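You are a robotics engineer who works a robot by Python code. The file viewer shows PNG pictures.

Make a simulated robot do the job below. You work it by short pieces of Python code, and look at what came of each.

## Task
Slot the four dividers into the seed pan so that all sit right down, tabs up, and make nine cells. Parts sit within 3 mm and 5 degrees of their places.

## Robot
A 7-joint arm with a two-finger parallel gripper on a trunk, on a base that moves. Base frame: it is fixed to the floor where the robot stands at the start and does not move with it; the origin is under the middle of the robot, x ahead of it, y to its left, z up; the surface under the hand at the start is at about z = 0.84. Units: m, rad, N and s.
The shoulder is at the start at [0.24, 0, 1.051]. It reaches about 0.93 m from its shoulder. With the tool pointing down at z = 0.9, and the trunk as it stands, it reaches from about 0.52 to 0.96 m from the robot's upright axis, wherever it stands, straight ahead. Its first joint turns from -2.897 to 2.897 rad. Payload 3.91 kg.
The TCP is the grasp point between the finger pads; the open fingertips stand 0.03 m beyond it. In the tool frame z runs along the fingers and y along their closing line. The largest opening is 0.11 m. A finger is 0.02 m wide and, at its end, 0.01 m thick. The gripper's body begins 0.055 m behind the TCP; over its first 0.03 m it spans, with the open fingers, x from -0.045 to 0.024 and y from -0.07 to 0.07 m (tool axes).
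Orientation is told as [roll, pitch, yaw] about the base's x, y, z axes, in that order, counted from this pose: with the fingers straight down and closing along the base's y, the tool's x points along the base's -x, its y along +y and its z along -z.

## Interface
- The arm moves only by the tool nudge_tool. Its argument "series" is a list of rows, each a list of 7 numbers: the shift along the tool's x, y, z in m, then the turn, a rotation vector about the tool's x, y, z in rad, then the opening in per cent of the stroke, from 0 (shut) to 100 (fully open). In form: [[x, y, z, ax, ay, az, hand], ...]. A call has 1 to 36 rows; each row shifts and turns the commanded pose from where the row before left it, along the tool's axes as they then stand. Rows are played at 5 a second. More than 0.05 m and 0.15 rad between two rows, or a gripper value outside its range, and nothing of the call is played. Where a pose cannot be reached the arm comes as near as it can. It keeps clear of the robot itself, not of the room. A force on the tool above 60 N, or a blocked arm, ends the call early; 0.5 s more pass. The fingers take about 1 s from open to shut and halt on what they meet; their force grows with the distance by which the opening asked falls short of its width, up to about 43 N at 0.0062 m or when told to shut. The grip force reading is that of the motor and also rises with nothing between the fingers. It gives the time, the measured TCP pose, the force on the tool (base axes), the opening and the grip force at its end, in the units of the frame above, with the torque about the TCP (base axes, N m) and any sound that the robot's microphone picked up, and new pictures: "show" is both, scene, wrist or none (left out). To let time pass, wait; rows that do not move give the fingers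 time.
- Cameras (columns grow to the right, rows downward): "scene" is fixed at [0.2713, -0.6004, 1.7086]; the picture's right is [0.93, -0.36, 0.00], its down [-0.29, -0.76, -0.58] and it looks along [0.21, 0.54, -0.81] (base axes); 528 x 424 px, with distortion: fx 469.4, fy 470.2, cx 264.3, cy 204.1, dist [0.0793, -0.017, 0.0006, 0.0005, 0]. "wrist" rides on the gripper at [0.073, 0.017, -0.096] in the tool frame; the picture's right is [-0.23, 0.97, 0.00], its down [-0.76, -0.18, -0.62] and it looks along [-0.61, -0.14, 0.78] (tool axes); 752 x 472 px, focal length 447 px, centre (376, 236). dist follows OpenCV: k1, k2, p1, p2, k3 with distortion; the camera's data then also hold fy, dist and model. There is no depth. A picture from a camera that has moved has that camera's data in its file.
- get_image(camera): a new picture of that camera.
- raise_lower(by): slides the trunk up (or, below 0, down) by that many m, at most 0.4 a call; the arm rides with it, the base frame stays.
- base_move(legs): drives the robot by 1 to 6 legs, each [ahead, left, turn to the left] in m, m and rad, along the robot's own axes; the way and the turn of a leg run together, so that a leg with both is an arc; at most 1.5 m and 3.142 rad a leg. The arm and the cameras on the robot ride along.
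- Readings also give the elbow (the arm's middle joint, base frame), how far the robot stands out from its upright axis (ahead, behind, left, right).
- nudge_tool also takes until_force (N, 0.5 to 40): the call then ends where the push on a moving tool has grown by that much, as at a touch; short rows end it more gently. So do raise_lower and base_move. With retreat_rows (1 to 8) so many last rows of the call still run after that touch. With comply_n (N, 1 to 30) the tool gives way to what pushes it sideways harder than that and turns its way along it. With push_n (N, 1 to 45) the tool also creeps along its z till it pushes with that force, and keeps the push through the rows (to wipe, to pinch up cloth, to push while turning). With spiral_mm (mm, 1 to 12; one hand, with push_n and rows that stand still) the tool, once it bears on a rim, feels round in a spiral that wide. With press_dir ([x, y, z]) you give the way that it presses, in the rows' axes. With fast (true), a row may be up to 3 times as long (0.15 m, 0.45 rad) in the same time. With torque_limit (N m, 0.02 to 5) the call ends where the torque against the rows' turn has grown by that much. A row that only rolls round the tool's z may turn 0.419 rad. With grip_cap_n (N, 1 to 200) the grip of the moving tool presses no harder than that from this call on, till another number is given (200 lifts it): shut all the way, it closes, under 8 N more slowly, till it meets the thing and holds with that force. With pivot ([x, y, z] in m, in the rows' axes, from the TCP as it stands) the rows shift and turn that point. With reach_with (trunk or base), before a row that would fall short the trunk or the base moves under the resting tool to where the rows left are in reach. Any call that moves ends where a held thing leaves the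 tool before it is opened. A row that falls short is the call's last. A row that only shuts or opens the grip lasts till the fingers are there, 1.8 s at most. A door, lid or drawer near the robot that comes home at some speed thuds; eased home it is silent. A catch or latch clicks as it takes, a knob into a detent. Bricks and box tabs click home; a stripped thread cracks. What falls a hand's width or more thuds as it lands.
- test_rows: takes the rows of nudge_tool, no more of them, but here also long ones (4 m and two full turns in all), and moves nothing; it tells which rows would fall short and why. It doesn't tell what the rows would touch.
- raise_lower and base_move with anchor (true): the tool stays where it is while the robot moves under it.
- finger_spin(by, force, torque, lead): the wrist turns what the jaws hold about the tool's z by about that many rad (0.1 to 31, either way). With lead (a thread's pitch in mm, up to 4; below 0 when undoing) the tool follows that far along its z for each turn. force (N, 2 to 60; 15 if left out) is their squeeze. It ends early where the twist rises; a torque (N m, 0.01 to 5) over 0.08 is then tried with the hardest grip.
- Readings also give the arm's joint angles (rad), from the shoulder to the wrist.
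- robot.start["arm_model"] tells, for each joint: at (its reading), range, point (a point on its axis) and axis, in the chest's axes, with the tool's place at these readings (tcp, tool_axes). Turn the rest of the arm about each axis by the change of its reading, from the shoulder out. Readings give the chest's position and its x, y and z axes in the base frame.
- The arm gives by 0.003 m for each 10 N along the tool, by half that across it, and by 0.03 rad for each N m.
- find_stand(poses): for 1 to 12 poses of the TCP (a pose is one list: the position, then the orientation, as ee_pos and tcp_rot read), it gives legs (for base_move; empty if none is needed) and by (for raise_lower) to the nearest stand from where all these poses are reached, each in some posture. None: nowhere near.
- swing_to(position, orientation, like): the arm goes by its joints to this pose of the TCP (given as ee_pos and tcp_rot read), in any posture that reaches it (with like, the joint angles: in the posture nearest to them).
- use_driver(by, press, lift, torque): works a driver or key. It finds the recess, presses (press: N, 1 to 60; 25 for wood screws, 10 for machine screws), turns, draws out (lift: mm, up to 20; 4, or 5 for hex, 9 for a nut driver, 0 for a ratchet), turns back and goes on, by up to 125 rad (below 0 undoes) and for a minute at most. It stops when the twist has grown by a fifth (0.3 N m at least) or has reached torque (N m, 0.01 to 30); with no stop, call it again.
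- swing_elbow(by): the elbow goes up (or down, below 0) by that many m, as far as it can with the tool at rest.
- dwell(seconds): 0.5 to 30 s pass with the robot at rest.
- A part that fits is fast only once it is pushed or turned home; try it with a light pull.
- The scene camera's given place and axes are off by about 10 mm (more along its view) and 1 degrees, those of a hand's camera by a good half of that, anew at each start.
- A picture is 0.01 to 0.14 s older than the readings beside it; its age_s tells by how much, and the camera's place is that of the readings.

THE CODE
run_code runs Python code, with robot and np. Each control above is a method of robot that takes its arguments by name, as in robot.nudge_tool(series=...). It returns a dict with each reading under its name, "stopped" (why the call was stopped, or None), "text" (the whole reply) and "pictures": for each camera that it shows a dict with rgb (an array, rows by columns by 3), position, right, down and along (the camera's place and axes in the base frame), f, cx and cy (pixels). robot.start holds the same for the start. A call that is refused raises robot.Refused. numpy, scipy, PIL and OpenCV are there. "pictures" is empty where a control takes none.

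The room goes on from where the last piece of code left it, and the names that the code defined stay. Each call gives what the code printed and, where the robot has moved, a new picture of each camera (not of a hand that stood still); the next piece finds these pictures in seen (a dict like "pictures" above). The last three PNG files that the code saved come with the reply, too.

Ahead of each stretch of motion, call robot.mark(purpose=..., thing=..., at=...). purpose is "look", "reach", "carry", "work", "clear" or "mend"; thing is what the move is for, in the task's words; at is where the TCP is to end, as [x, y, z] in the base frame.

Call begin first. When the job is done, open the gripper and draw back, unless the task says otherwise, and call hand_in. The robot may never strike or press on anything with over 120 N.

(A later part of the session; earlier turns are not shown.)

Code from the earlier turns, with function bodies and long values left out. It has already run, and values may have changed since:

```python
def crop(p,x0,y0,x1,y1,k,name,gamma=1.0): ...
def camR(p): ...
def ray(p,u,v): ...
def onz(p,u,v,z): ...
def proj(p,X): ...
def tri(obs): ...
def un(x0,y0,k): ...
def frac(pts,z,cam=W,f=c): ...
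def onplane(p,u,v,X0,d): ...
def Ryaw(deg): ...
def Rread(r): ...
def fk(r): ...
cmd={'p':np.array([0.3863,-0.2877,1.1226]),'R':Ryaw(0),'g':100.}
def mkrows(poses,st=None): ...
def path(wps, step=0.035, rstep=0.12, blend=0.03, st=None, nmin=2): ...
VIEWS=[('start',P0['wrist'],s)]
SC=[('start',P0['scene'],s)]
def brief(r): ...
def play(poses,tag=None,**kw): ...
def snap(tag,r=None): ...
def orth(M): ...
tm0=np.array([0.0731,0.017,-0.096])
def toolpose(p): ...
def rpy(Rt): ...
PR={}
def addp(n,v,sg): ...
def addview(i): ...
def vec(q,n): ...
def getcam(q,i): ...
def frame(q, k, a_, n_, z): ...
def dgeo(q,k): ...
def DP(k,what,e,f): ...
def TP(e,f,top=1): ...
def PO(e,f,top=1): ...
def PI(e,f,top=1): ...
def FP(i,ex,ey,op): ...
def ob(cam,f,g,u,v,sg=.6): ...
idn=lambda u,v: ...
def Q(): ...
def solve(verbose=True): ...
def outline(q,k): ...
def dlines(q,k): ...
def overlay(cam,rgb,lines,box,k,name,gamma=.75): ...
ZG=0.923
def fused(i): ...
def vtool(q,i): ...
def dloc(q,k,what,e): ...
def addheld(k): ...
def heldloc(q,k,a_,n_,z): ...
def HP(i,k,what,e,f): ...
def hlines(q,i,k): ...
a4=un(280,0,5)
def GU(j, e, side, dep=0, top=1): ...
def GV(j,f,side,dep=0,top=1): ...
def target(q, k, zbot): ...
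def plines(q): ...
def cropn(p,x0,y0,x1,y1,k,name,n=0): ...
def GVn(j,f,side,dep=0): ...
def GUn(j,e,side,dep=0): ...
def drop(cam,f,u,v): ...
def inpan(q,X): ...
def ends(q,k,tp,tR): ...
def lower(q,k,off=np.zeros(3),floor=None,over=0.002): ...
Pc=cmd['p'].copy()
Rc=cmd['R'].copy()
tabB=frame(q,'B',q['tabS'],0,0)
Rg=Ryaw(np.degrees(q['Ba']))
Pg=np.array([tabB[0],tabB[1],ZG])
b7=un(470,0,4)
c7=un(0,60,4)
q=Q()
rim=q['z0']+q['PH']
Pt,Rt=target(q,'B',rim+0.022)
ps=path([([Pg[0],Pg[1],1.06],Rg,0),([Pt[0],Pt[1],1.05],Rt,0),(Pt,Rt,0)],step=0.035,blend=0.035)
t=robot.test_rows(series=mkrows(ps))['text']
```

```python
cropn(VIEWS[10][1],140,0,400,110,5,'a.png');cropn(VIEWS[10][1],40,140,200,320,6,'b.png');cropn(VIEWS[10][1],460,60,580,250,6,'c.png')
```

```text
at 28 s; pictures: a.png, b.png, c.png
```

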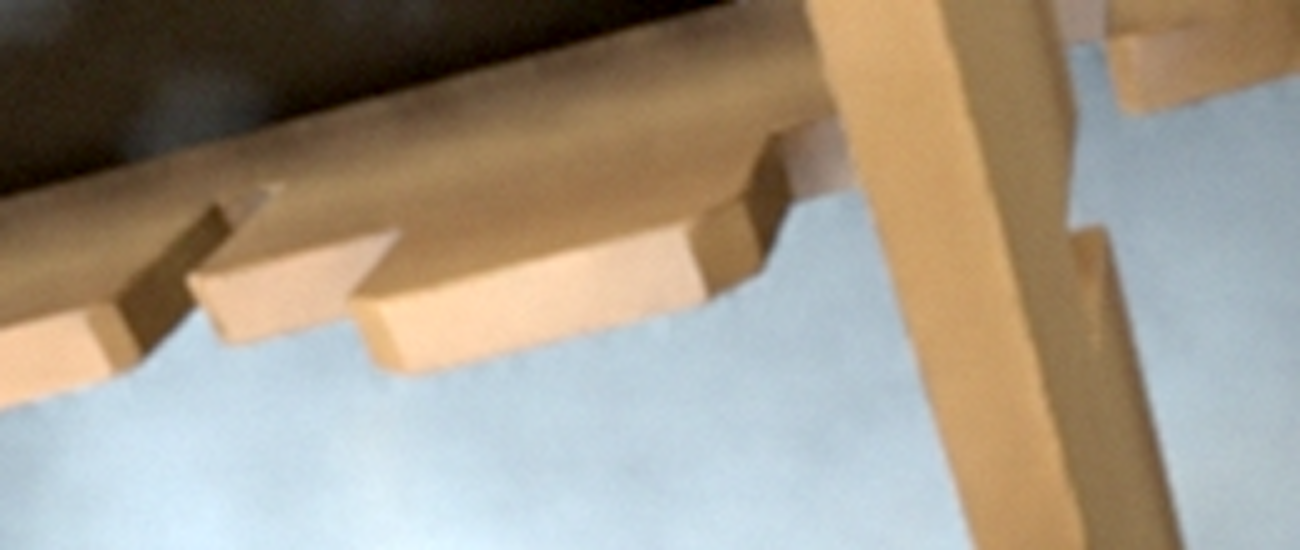

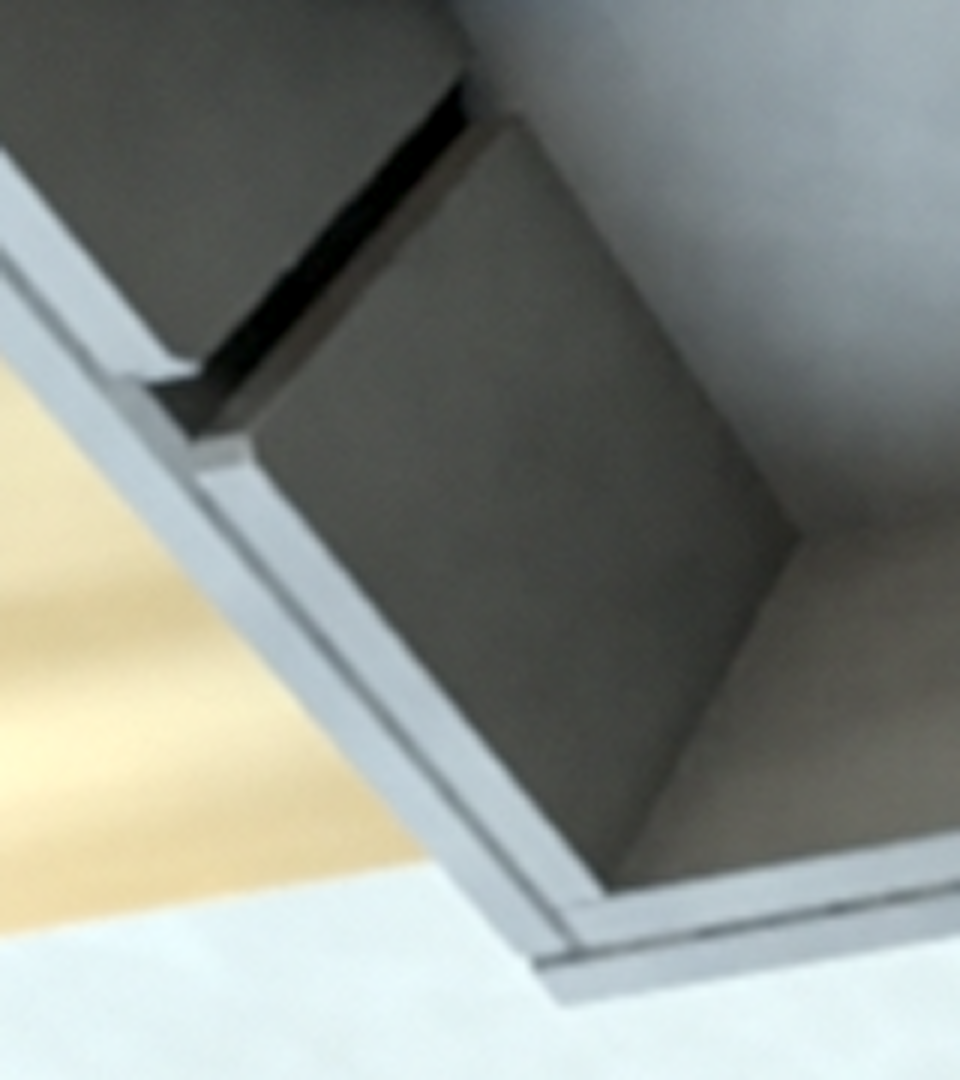

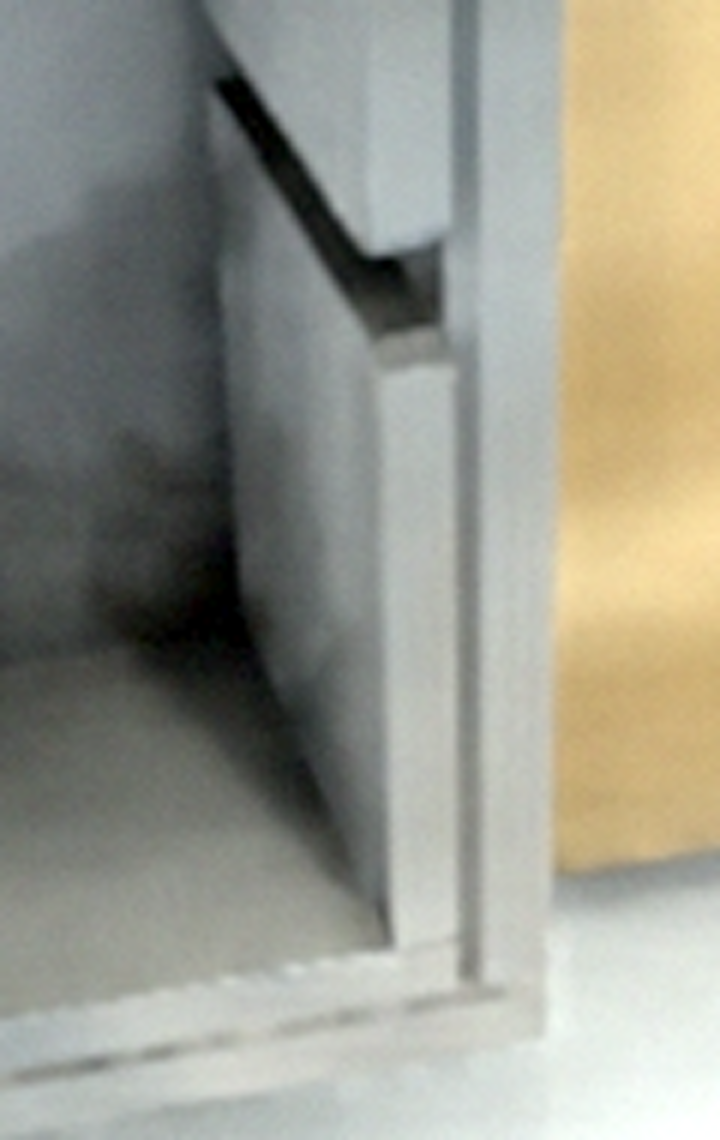

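```python
addview(10);aa=un(140,0,5);ba=un(40,140,6);ca_=un(460,60,6)
def addin(k):
    addp('i'+k+'a',0,.002);addp('i'+k+'n',0,.001);addp('i'+k+'z',0,.004)
def inloc(q,k,a_,n_,z):
    a_=a_+q['i'+k+'a'];n_=n_+q['i'+k+'n'];z=z+q['PH']-q['H']+q['i'+k+'z']
    if k=='C':return frame(q,'P',a_,q['u1']+n_,z)
    if k=='A':return frame(q,'P',a_,q['u2']+n_,z)
    if k=='B':return frame(q,'P',q['v2']-n_,a_,z)
    if k=='D':return frame(q,'P',q['v1']+n_,-a_,z)
def IP(k,what,e,f):
    def g(q):
        a_,z=dloc(q,k,what,e);return inloc(q,k,a_,f*q['t']/2,z)
    return g
def ilines(q,k):return [np.array([inloc(q,k,a_,f*q['t']/2,z) for a_,z in outline(q,k)]) for f in(-1,1)]
addin('C')
for w,e,f,u,v in [('m0',-1,-1,86,308),('m0',-1,1,115,375),('m0',1,-1,199,279),('m0',1,1,228,346),('root',-1,-1,402,229),('tab',-1,-1,377,298),('tab',-1,1,403,376),('tab',1,-1,688,227),('tab',1,1,707,302),('sh',1,1,762,272),('root',1,-1,775,134),('root',1,1,791,203),('m1',1,1,1141,113)]:ob(10,aa,IP('C',w,e,f),u,v)
for g,u,v in [(GUn(2,-1,-1),201,371),(GUn(2,-1,-1,1),143,384),(GUn(2,-1,1),247,430),(GUn(2,-1,1,1),191,443),(GU(2,-1,1),254,461),(GU(2,-1,1,1),194,475),(PI(-1,1),609,895),(PO(-1,1),562,1006),(PI(-1,1,0),803,536)]:ob(10,ba,g,u,v)
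for g,u,v in [(GUn(2,1,1),372,338),(GUn(2,1,1,1),441,323),(GU(2,1,1),381,373),(GU(2,1,1,1),453,359),(PI(1,1),392,946),(PO(1,1),548,1040)]:ob(10,ca_,g,u,v)
ob(10,aa,HP(10,'B','m0',1,-1),1107,231,1)
bb=un(280,75,7)
for g,u,v in[(HP(10,'B','top',-1,0),169,235),(HP(10,'B','top',1,0),712,222)]:ob('S',bb,g,u,v)
solve();q=Q();rim=q['z0']+q['PH'];print(ends(q,'B',*vtool(q,10)),ends(q,'C',*vtool(q,7)))
Pt,Rt=target(q,'B',rim+0.022);print(Pt,rpy(Rt),cmd['p'],rpy(cmd['R']))
```

```text
rms 0.8201512524496737 [(np.int64(4), 0, array([ 1. , -2.6])), (np.int64(77), 1, array([-1. , -3.1])), (np.int64(108), 2, array([-0.6,  2.6])), (np.int64(164), 4, array([-2.8, -0.4])), (np.int64(185), 5, array([-3.2,  1.8])), (np.int64(221), 6, array([ 0.3, -2.7])), (np.int64(230), 7, array([2.2, 0.3])), (np.int64(237), 7, array([2.4, 1. ])), (np.int64(257), 10, array([-2.3, -0.8]))]
wtx -2.4±0.3; wrx -10.1±0.9; stx 6.0±3.1; srx -12.5±3.3; wty 0.1±0.2; wry -12.9±1.0; sty -2.8±2.5; sry -0.9±3.7; wtz 1.3±0.7; wrz 0.2±1.1; stz 9.6±3.2; srz -1.7±1.3; z0 843.1±0.7; H 61.4±0.4; t 5.6±0.0; th 22.0±0.1; tw 32.3±0.1; tc 3.9±0.1; LL 240.5±0.4; LS 170.9±0.3; v1 -28.1±0.2; v2 52.1±0.2; u1 -38.0±0.3; u2 17.9±0.1; sw 7.1±0.1; sd 31.0±0.3; tabL 11.9±0.2; tabS -10.2±0.1; sc 1.9±0.1; Ax 459.6±0.3; Ay -303.1±0.3; Aa 1164.5±1.7; Bx 475.1±0.3; By -344.3±0.3; Ba 1176.0±1.8; Cx 523.5±0.3; Cy -334.4±0.3; Ca 1124.0±1.8; Dx 613.4±0.4; Dy -316.3±0.3; Da 1154.4±1.9; Tx 529.1±0.7; Ty -322.1±0.4; Ta 1161.1±1.9; TW 189.6±0.8; TL 279.9±1.0; TH 11.5±1.2; Px 700.0±0.2; Py -0.2±0.3; Pa 1242.3±1.2; PW 189.3±0.4; PL 259.5±0.5; PH 66.5±0.5; wall 13.9±0.1; gd 6.0±4.0; gw 6.8±0.1; pf 7.5±0.6; gc 3.0±3.0; fw 9.6±0.2; fz 29.8±0.5; fo 1.1±0.2; v0tx -0.4±0.3; v0rx 1.4±1.1; v0ty 0.5±0.3; v0ry 0.5±0.9; v0tz 0.2±0.3; v0rz 0.5±0.8; v1tx -0.2±0.2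; v1rx 0.3±0.8; v1ty -0.1±0.2; v1ry 0.1±0.9; v1tz -0.0±0.2; v1rz -0.5±0.8; v2tx 0.3±0.2; v2rx 0.2±0.9; v2ty -0.2±0.2; v2ry -0.8±1.0; v2tz -0.0±0.2; v2rz 0.0±0.8; v3tx -0.0±0.2; v3rx 0.2±1.0; v3ty -0.1±0.2; v3ry 0.1±1.0; v3tz -0.2±0.3; v3rz -0.0±0.9; v4tx 0.9±0.2; v4rx -0.0±0.9; v4ty 0.3±0.2; v4ry 0.7±0.9; v4tz -0.2±0.2; v4rz -0.1±0.8; hCx 0.5±0.3; hCy 0.0±0.1; hCz 77.1±0.8; hrCx -0.0±1.8; hrCy -1.7±3.4; hrCz -0.0±1.8; v5tx 0.1±0.2; v5rx -0.1±0.9; v5ty 0.1±0.2; v5ry -0.3±0.9; v5tz 0.1±0.3; v5rz -0.1±0.8; du1 0.0±0.3; du2 0.3±0.2; dv1 0.5±0.2; dv2 0.0±0.2; gm 10.9±0.1; ld 5.6±0.1; v6tx -0.0±0.2; v6rx 0.1±0.9; v6ty -0.5±0.3; v6ry -0.4±0.9; v6tz -0.2±0.2; v6rz -0.1±0.8; v7tx -0.1±0.2; v7rx -0.6±1.0; v7ty 0.4±0.2; v7ry -0.3±0.9; v7tz 0.1±0.2; v7rz 0.2±0.8; hBx 0.9±0.4; hBy 0.1±0.1; hBz 77.1±0.8; hrBx 0.3±1.7; hrBy 2.2±3.5; hrBz 0.4±2.0; v10tx -0.2±0.3; v10rx -0.8±1.0; v10ty -0.3±0.3; v10ry 0.1±0.9; v10tz 0.2±0.2; v10rz 0.0±0.8; iCa -1.4±0.3; iCn 0.6±0.4; iCz -1.2±0.8
[[ 50.7 -85.8  88.2]
 [ 50.4  85.1  88.4]] [[-120.8  -37.5    5.8]
 [ 119.7  -37.8    6.6]]
[0.708  0.0521 1.0087] [ 0.0003 -0.0022 -0.3281] [0.7079 0.0513 1.009 ] [-0.0002 -0.0018 -0.3286]
at 28 s; pictures: none, as the robot has not moved
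```

```python
ps=lower(q,'B',floor=0.8492,over=0.002);print(len(ps),ps[-1][0])
r=play(ps,'downB',until_force=7)
print(fused(11)[0],ends(q,'B',*fused(11)))
overlay(getcam(q,11),VIEWS[11][1]['rgb'],plines(q)+ilines(q,'C'),(0,0,752,380),1.6,'a.png')
crop(SC[11][1],280,75,410,225,7,'c.png',0.8)
```

```text
25 [0.708  0.0521 0.9243]
t 34.2 stop: stopped in row 25: the force on the tool changed by as much as was asked; the commanded pose now lies on the row's line, as far along as the tool got pos [0.7068, 0.0515, 0.9268] rot [0.0, -0.004, -0.327] F [0.1, -0.1, 1.0] M [0.0, 0.01, 0.04] open 0.0053 gf 42.9
[0.7076 0.0514 0.9272] [[ 51.4 -85.6   7. ]
 [ 51.2  85.3   7. ]]
at 34 s; pictures: scene, wrist, a.png, c.png
```

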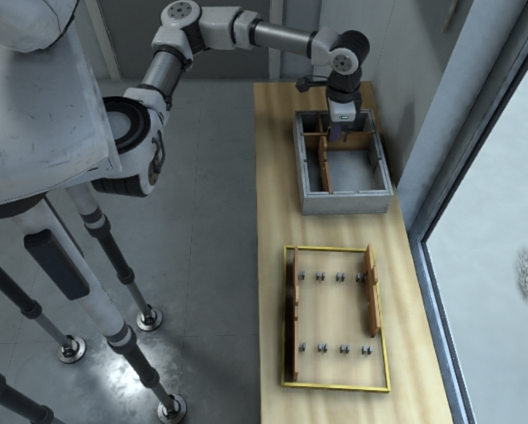

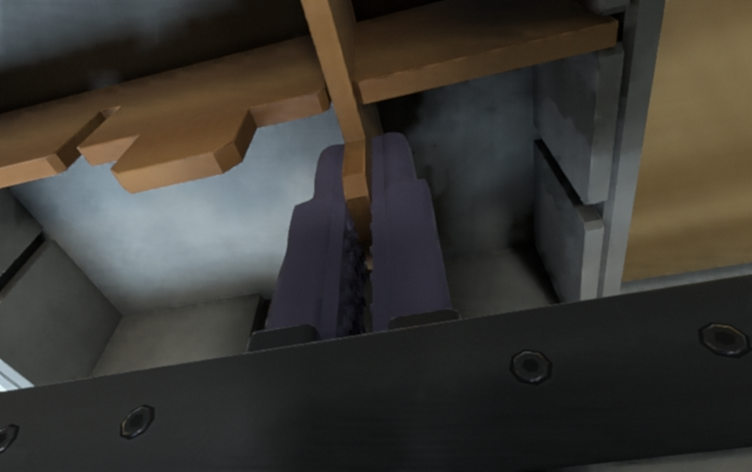

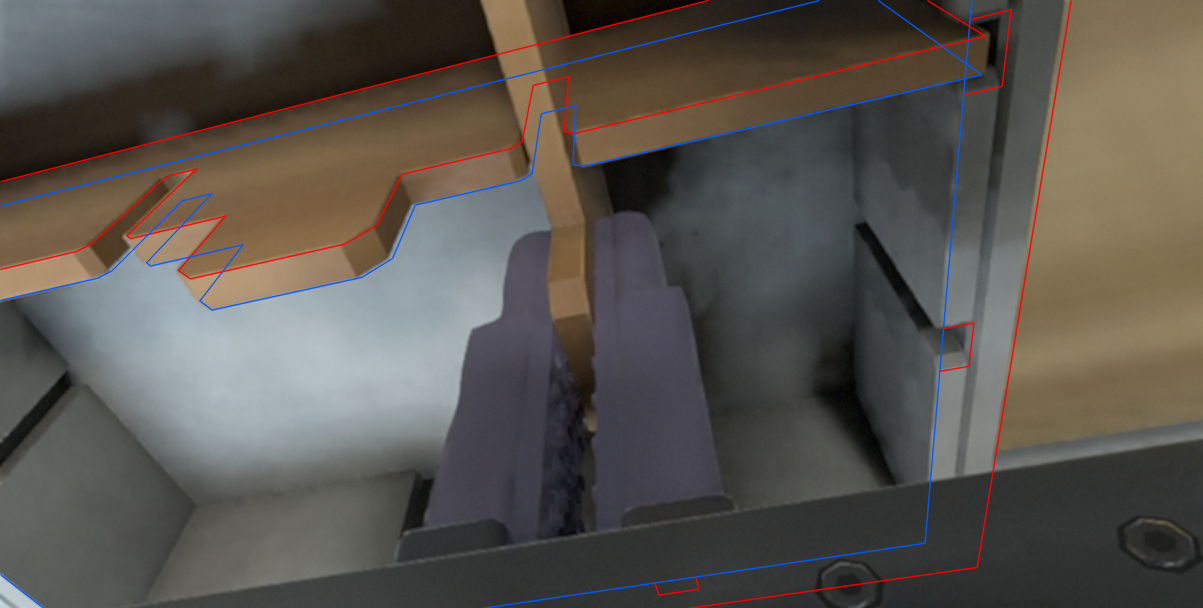

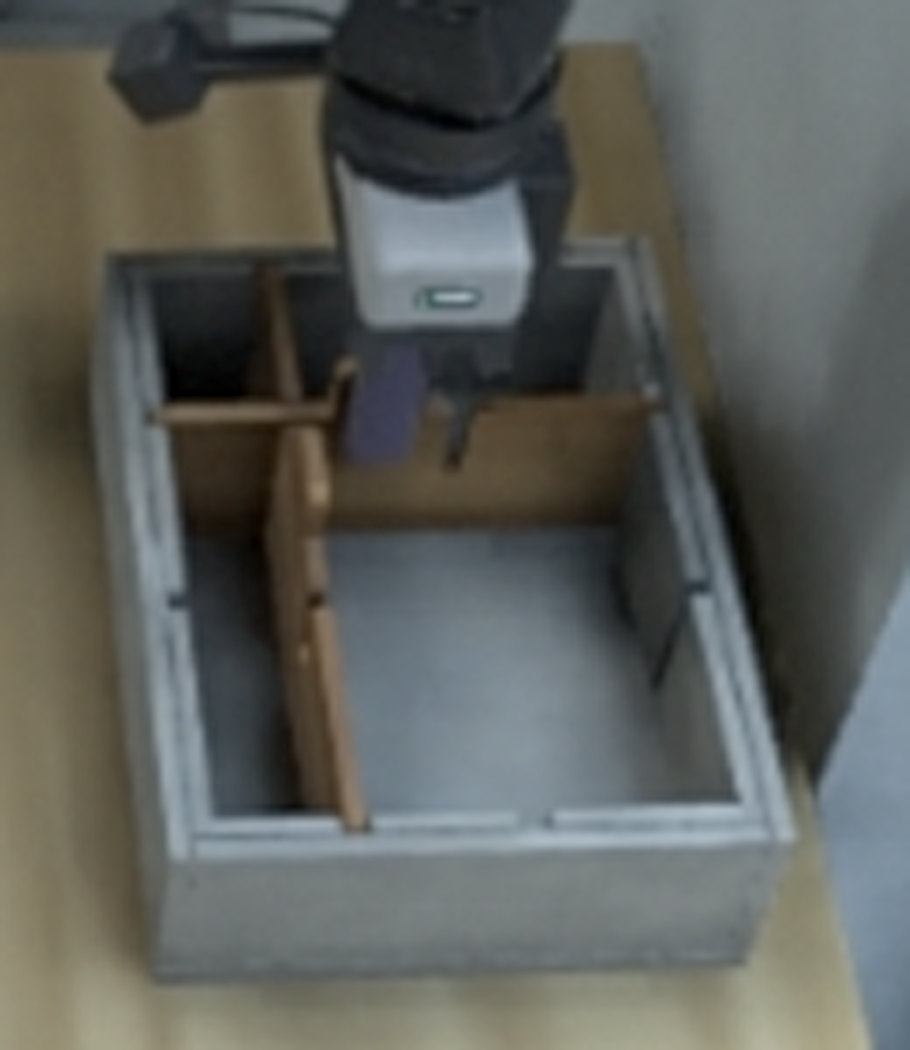

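```python
cmd['p']=np.array([cmd['p'][0],cmd['p'][1],0.9265])
Pc=cmd['p'].copy();Rc=cmd['R'].copy()
robot.mark(purpose='clear',thing='short divider with one slot down and one up',at=[float(Pc[0]),float(Pc[1]),0.99])
r=play([(Pc,Rc,18)])
tabA=frame(q,'A',q['tabL'],0,0);Rg=Ryaw(np.degrees(q['Aa']))
robot.mark(purpose='reach',thing='long divider with one slot up and one down',at=[float(tabA[0]),float(tabA[1]),ZG])
ps=path([([Pc[0],Pc[1],1.003],Rc,18),([tabA[0],tabA[1],1.0],Rg,18),([tabA[0],tabA[1],0.975],Rg,18)],step=0.04,rstep=0.14,blend=0.03)
t=robot.test_rows(series=mkrows(ps))['text'];print(len(ps),t)
if 'every row' in t:
    r=play(ps,'hovA');print(fused(12)[0],cmd['p'],rpy(fused(12)[1]),rpy(cmd['R']))
    overlay(getcam(q,12),VIEWS[12][1]['rgb'],sum([dlines(q,k) for k in 'AD'],[]),(0,0,600,360),2,'a.png')
c10=getcam(q,10)
print('wall foot',[inpan(q,onz(c10,u,v,q['z0'])) for u,v in[(556,205),(750,172)]])
cS=getcam(q,'S');print([inpan(q,onz(cS,*bb(u,v),q['z0'])) for u,v in[(637,48),(680,230),(816,790)]])
```

```text
t 34.9 stop: None pos [0.7068, 0.0515, 0.9268] rot [0.0, -0.004, -0.327] F [0.6, 0.5, -0.6] M [0.0, 0.07, 0.02] open 0.0202 gf 0.0
15 every row is in reach
t 38.4 stop: None pos [0.464, -0.2929, 0.976] rot [-0.004, 0.001, 1.164] F [0.1, 0.1, 0.1] M [-0.01, -0.04, 0.02] open 0.0202 gf 0.1
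[ 0.4641 -0.2925  0.9757] [ 0.4643 -0.2922  0.975 ] [-0.0027  0.0002  1.1635] [0.     0.     1.1645]
wall foot [array([154.1595, 130.0415,   0.    ]), array([282.6965, 133.0047,   0.    ])]
[array([302.2531, 131.4719,  -0.    ]), array([201.1851, 131.1079,   0.    ]), array([-61.769 , 130.4321,   0.    ])]
at 38 s; pictures: scene, wrist, a.png
```

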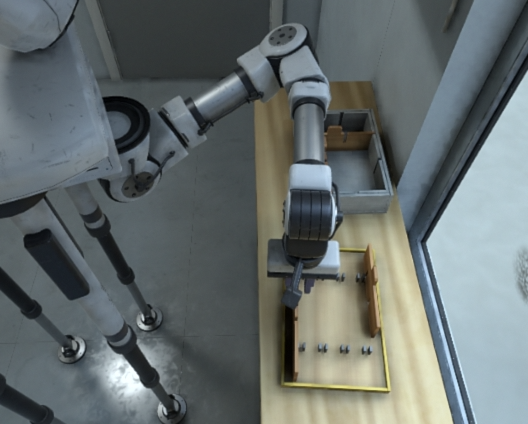

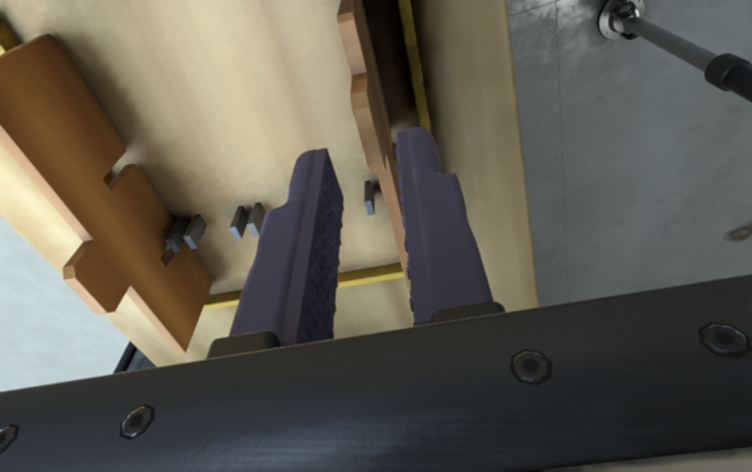

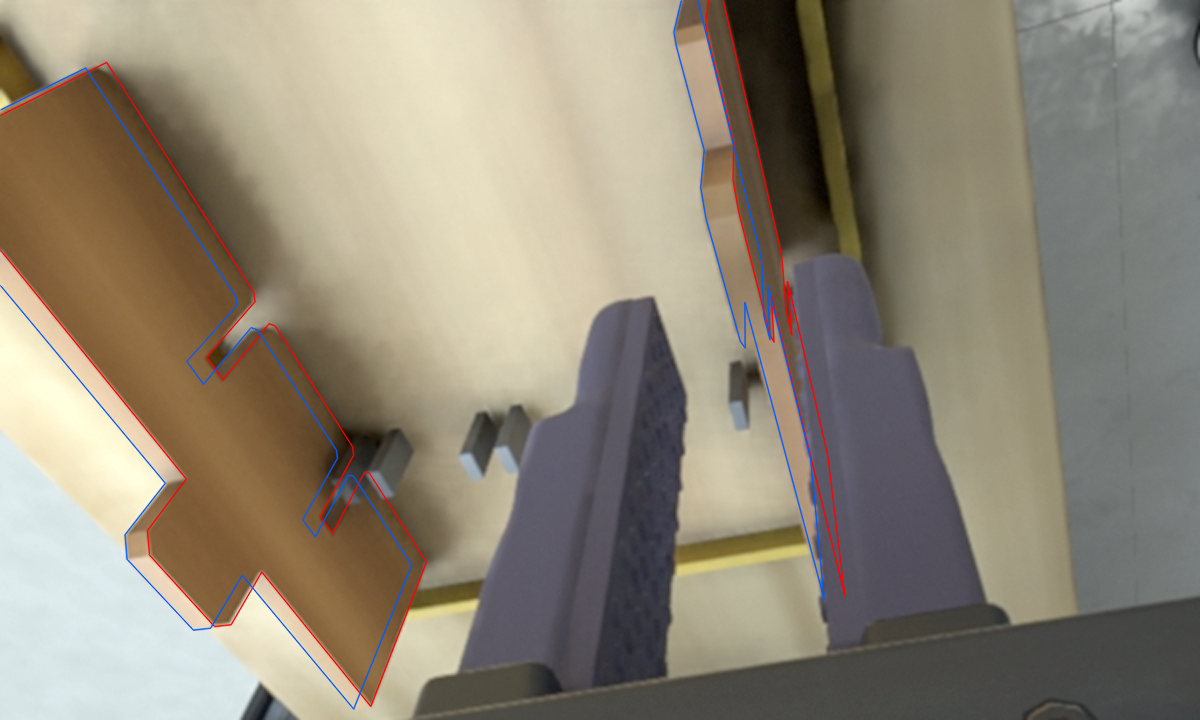

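```python
Pg=np.array([tabA[0],tabA[1],ZG-0.0003])
r=play(path([(Pg,Rg,15)],step=0.015)+[(Pg,Rg,0)],'gripA')
print(fused(13)[0],rpy(fused(13)[1]))
crop(VIEWS[13][1],280,0,480,230,5,'a.png',0.7)
```

```text
t 40.6 stop: None pos [0.4642, -0.2927, 0.9246] rot [-0.003, 0.001, 1.164] F [-0.7, 0.2, 0.3] M [-0.03, -0.02, -0.03] open 0.0053 gf 42.8
[ 0.4644 -0.2924  0.9236] [-0.0027  0.0006  1.1632]
at 41 s; pictures: scene, wrist, a.png
```

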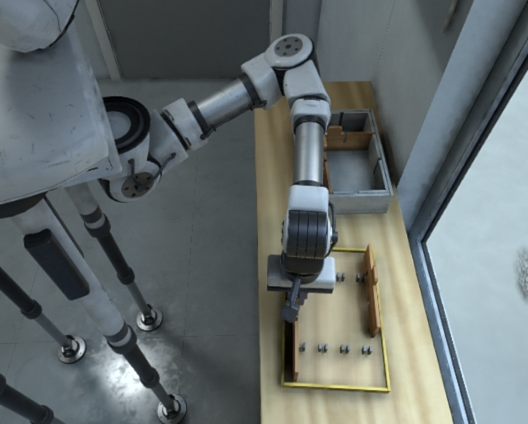

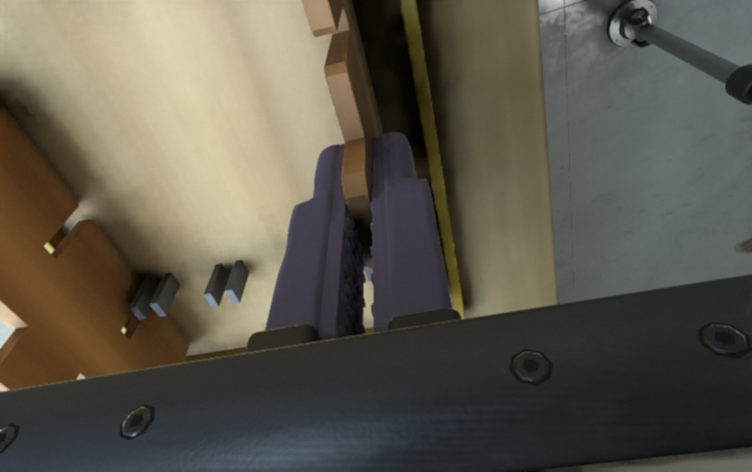

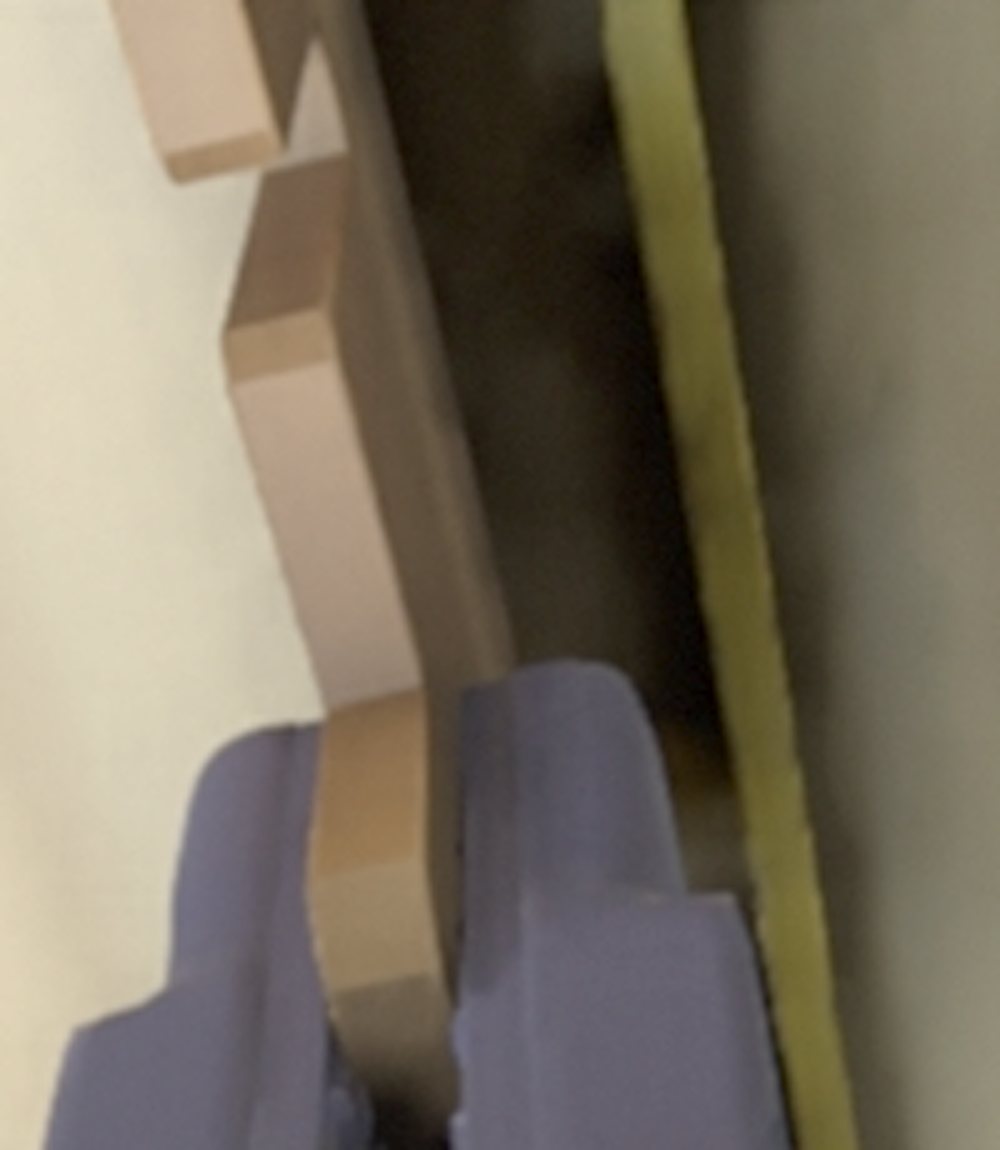

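```python
addheld('A');PR['hAz'][:2]=[.0778,.0778]
for w,e,f,u,v in [('m0',-1,1,162,154),('m0',-1,-1,269,130),('n0',1,1,222,331),('n0',1,-1,329,307),('m0',1,1,229,384),('m0',1,-1,336,359),('root',-1,1,326,710),('root',-1,-1,424,688),('sh',-1,1,308,879),('sh',-1,-1,424,854),('tab',-1,1,327,996),('tab',-1,-1,443,970),('s0',1,-1,349,154)]:ob(13,a4,HP(13,'A',w,e,f),u,v)
solve(False);q=Q();rim=q['z0']+q['PH']
for k in 'CBA':print(k,vec(q,'h'+k),vec(q,'hr'+k))
Pt,Rt=target(q,'A',rim+0.022);print(Pt,rpy(Rt))
robot.mark(purpose='carry',thing='long divider with one slot up and one down',at=[float(Pt[0]),float(Pt[1]),0.927])
ps=path([([Pg[0],Pg[1],1.045],Rg,0),([Pt[0],Pt[1],1.045],Rt,0),(Pt,Rt,0)],step=0.035,blend=0.04)
t=robot.test_rows(series=mkrows(ps))['text'];print(len(ps),t)
if 'every row' in t:
    r=play(ps,'carA');addin('B');q=Q()
    overlay(getcam(q,14),VIEWS[14][1]['rgb'],plines(q)+ilines(q,'B')+ilines(q,'C'),(100,0,700,340),2.2,'a.png')
    crop(SC[14][1],280,75,410,225,7,'c.png',0.8)
    cropn(VIEWS[14][1],380,0,640,270,4,'b.png')
    print(ends(q,'A',*fused(14)),r['joint angles'])
```

```text
rms 0.8183046414421 [(np.int64(4), 0, array([ 1. , -2.5])), (np.int64(18), 0, array([-0.4, -2.2])), (np.int64(77), 1, array([-1. , -3.2])), (np.int64(108), 2, array([-0.6,  2.7])), (np.int64(164), 4, array([-2.9, -0.4])), (np.int64(185), 5, array([-3.3,  1.8])), (np.int64(221), 6, array([ 0.3, -2.7])), (np.int64(230), 7, array([2.2, 0.3])), (np.int64(237), 7, array([2.4, 1. ])), (np.int64(257), 10, array([-2.4, -0.8]))]
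C [0.0005 0.     0.0771] [-0.     -0.0014 -0.0001]
B [0.0008 0.0001 0.077 ] [0.0002 0.0024 0.0004]
A [ 0.0004 -0.      0.0782] [-0.0003 -0.0042  0.0006]
[0.7212 0.0055 1.0099] [-0.0003  0.0042  1.2431]
17 every row is in reach
t 44.4 stop: None pos [0.7218, 0.0068, 1.01] rot [0.0, 0.009, 1.24] F [0.9, 0.6, -1.8] M [0.03, -0.03, 0.0] open 0.0054 gf 43.0
[[-119.5   18.2   88.7]
 [ 121.    19.2   88.1]] [-0.935, 1.803, 1.332, 1.773, 1.286, 1.749, 1.009]
at 44 s; pictures: scene, wrist, a.png, c.png, b.png
```

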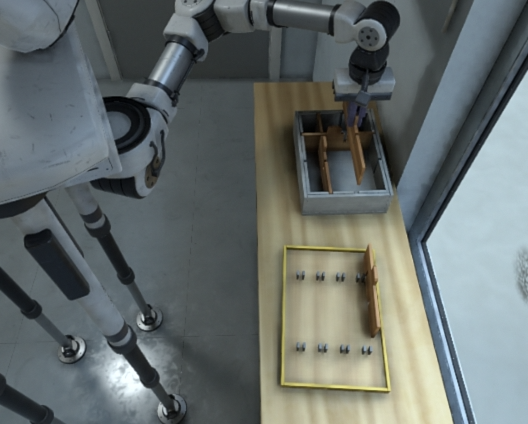

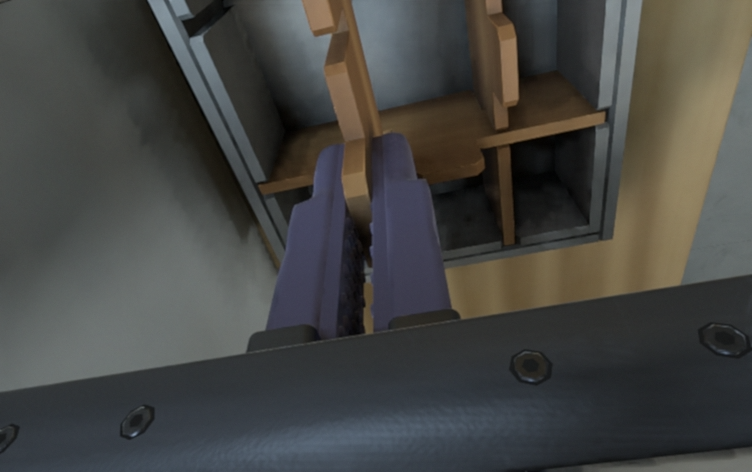

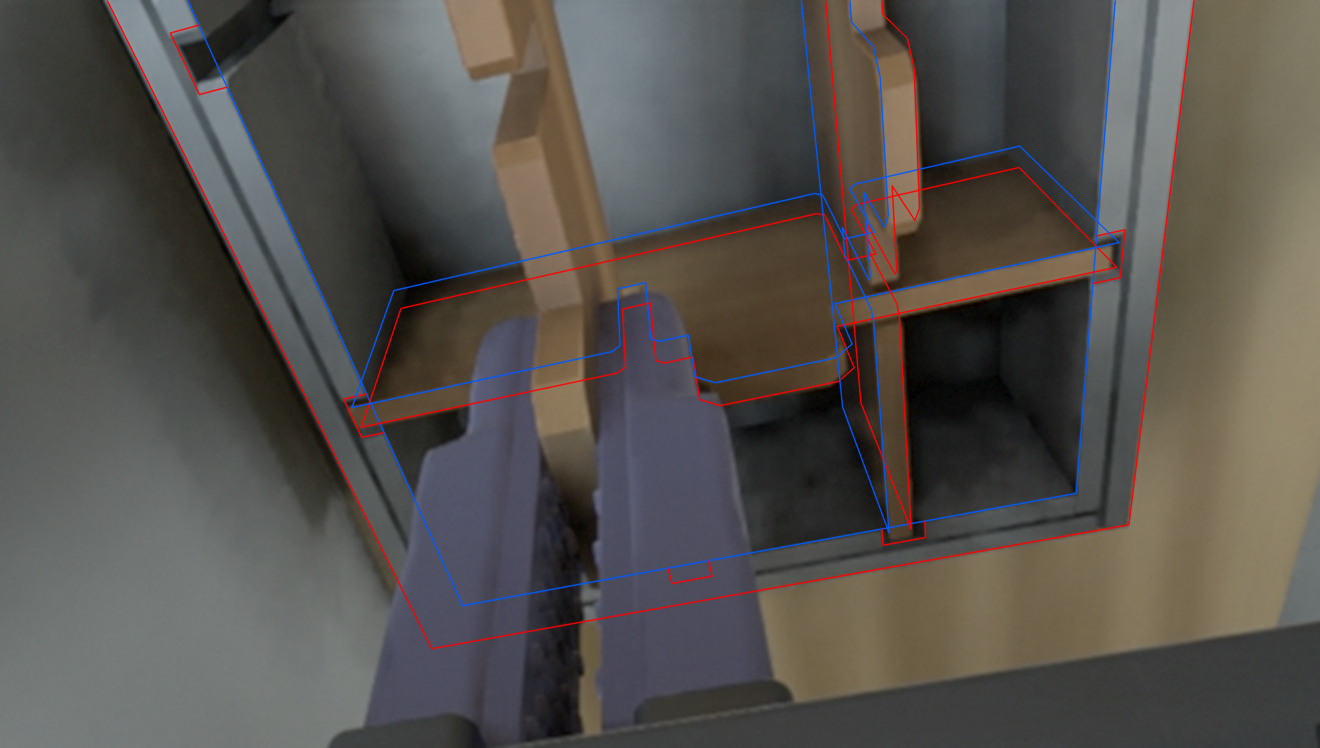

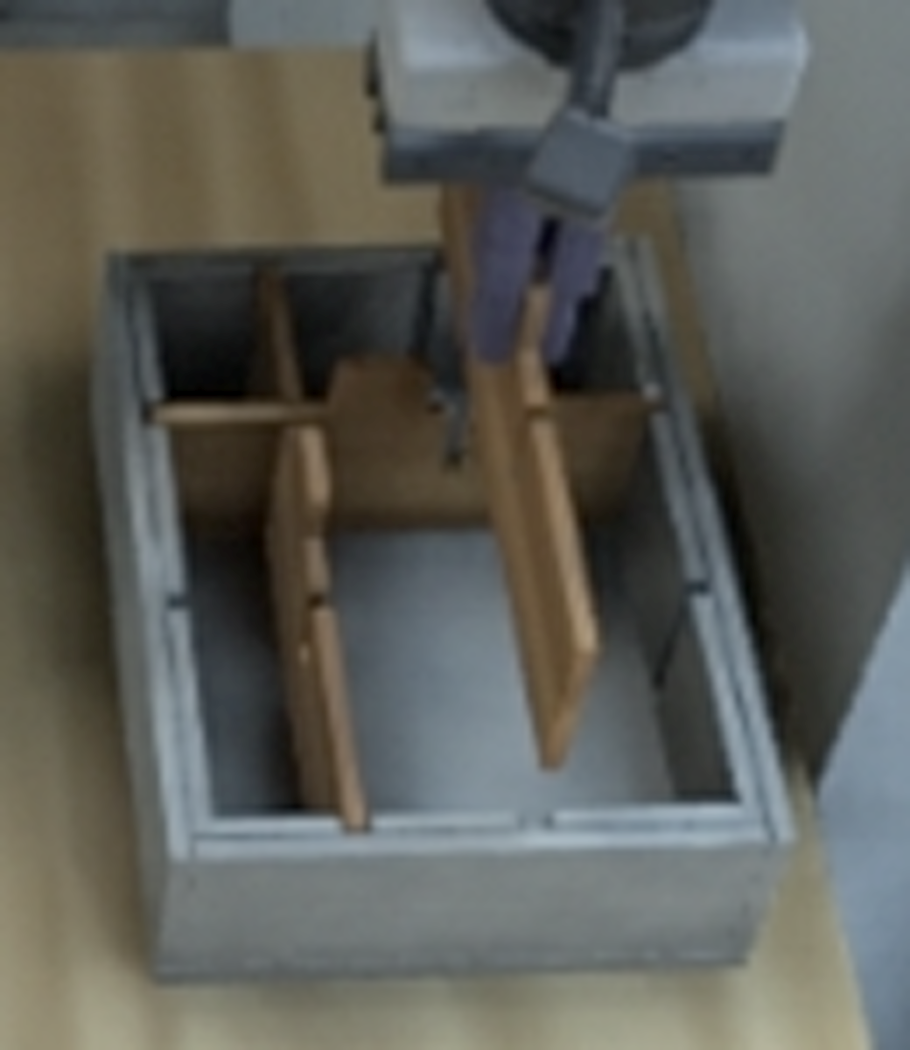

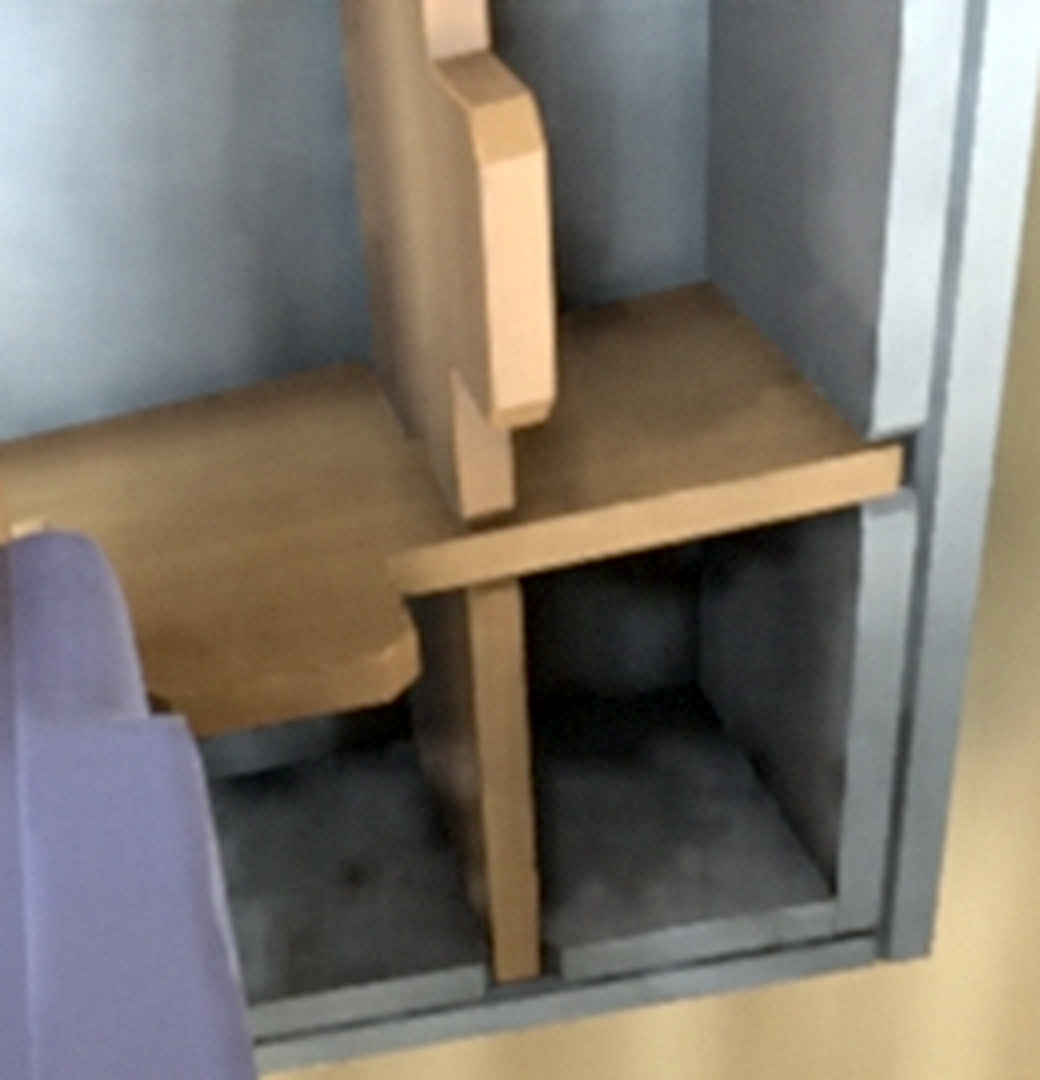

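```python
ev=np.array([np.cos(q['Pa']),np.sin(q['Pa']),0]);eu=np.array([np.sin(q['Pa']),-np.cos(q['Pa']),0])
ps=lower(q,'A',off=-0.0006*ev,floor=0.8492,over=0.0015);print(len(ps),ps[-1][0])
r=play(ps,'downA',until_force=7)
print(fused(15)[0],ends(q,'A',*fused(15)))
overlay(getcam(q,15),VIEWS[15][1]['rgb'],plines(q)+ilines(q,'C')+ilines(q,'B'),(0,0,752,380),1.6,'a.png')
crop(SC[15][1],280,75,410,225,7,'c.png',0.8)
```

```text
25 [0.721  0.005  0.9259]
t 49.6 stop: None pos [0.7214, 0.0044, 0.928] rot [0.0, 0.001, 1.243] F [0.0, 0.2, 0.7] M [0.11, -0.04, 0.0] open 0.0054 gf 43.1
[0.7208 0.0047 0.927 ] [[-120.9   17.6    5.2]
 [ 119.6   18.3    6. ]]
at 50 s; pictures: scene, wrist, a.png, c.png
```

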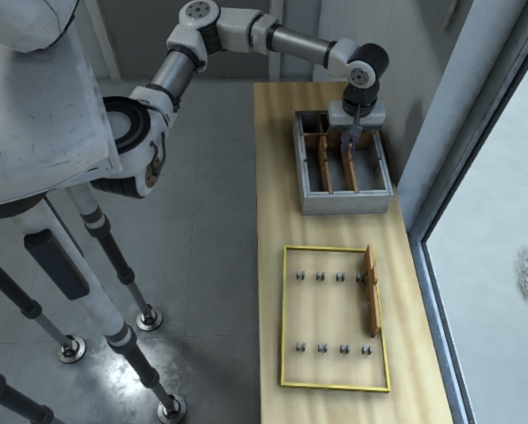

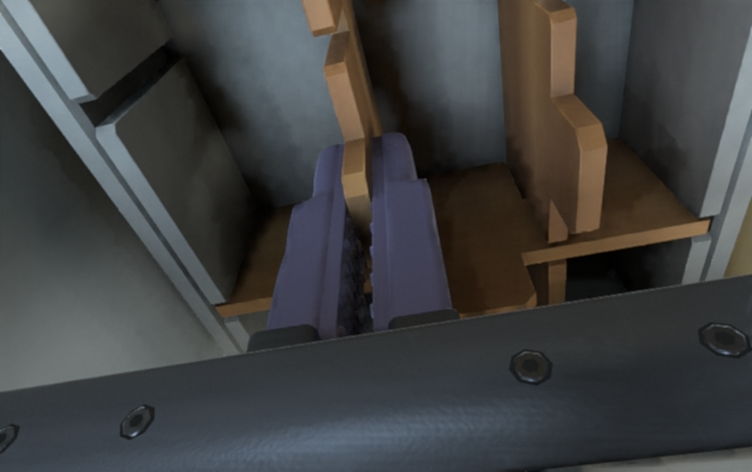

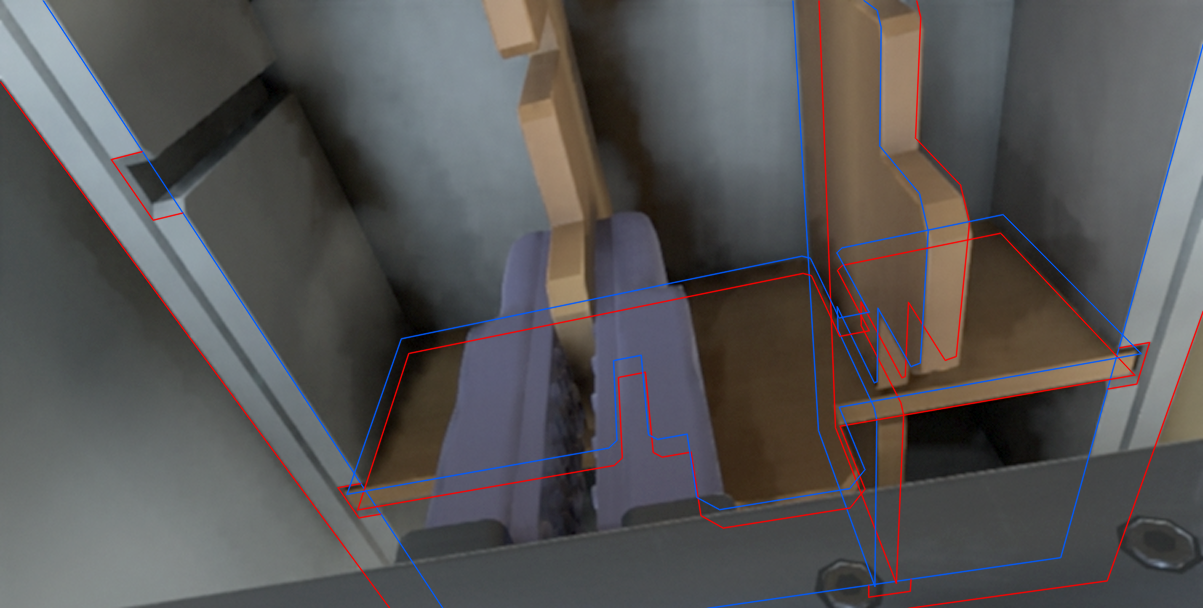

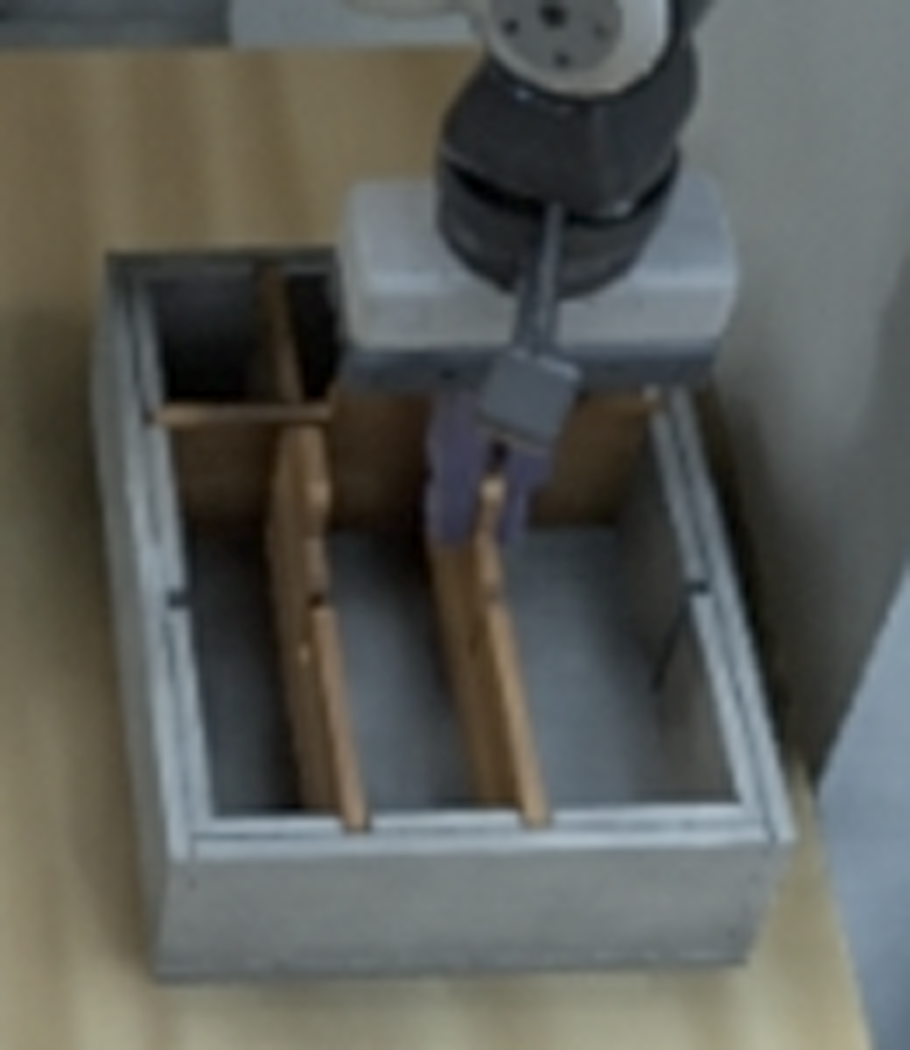

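```python
Pc=cmd['p'].copy();Rc=cmd['R'].copy()
tabD=frame(q,'D',-q['tabS'],0,0);Rg=Ryaw(np.degrees(q['Da']));Pg=np.array([tabD[0],tabD[1],ZG-0.0003])
addheld('D');PR['hDz'][:2]=[.0776,.0776];q=Q()
Pt,Rt=target(q,'D',rim+0.022);print(Pt,rpy(Rt),'camera in pan frame',inpan(q,Pt+Rt@tm0))
t=robot.test_rows(series=mkrows([(Pc+[0,0,.075],Rc,18),(Pg+[0,0,.075],Rg,18),(Pg,Rg,18),(Pg+[0,0,.125],Rg,0),(Pt+[0,0,.04],Rt,0),(Pt-[0,0,.085],Rt,0)]))['text'];print(t)
if 'every row' in t:
    robot.mark(purpose='clear',thing='long divider with one slot up and one down',at=[float(Pc[0]),float(Pc[1]),0.99])
    r=play([(Pc,Rc,18)])
    robot.mark(purpose='reach',thing='short divider with both slots down',at=[float(x) for x in Pg])
    ps=path([([Pc[0],Pc[1],1.003],Rc,18),([tabD[0],tabD[1],1.0],Rg,18),([tabD[0],tabD[1],0.975],Rg,18)],step=0.04,rstep=0.14,blend=0.03)
    r=play(ps,'hovD');print(fused(16)[0],cmd['p'],rpy(fused(16)[1]),rpy(cmd['R']))
    overlay(getcam(q,16),VIEWS[16][1]['rgb'],dlines(q,'D'),(200,0,560,340),3,'a.png')
```

```text
[ 0.6815 -0.023   1.0093] [0.     0.     2.8133] camera in pan frame [-44.5641  62.9153 262.0714]
every row is in reach
t 50.4 stop: None pos [0.72, 0.0055, 0.9276] rot [0.0, 0.001, 1.241] F [0.4, 0.5, -0.3] M [0.0, -0.02, -0.02] open 0.0204 gf 0.0
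t 53.2 stop: None pos [0.6174, -0.307, 0.9752] rot [-0.004, -0.004, 1.155] F [0.9, -0.6, 0.3] M [-0.02, 0.0, 0.01] open 0.0204 gf 0.1
[ 0.6175 -0.307   0.9752] [ 0.6175 -0.3069  0.975 ] [-0.0031 -0.003   1.1544] [0.     0.     1.1547]
at 53 s; pictures: scene, wrist, a.png
```

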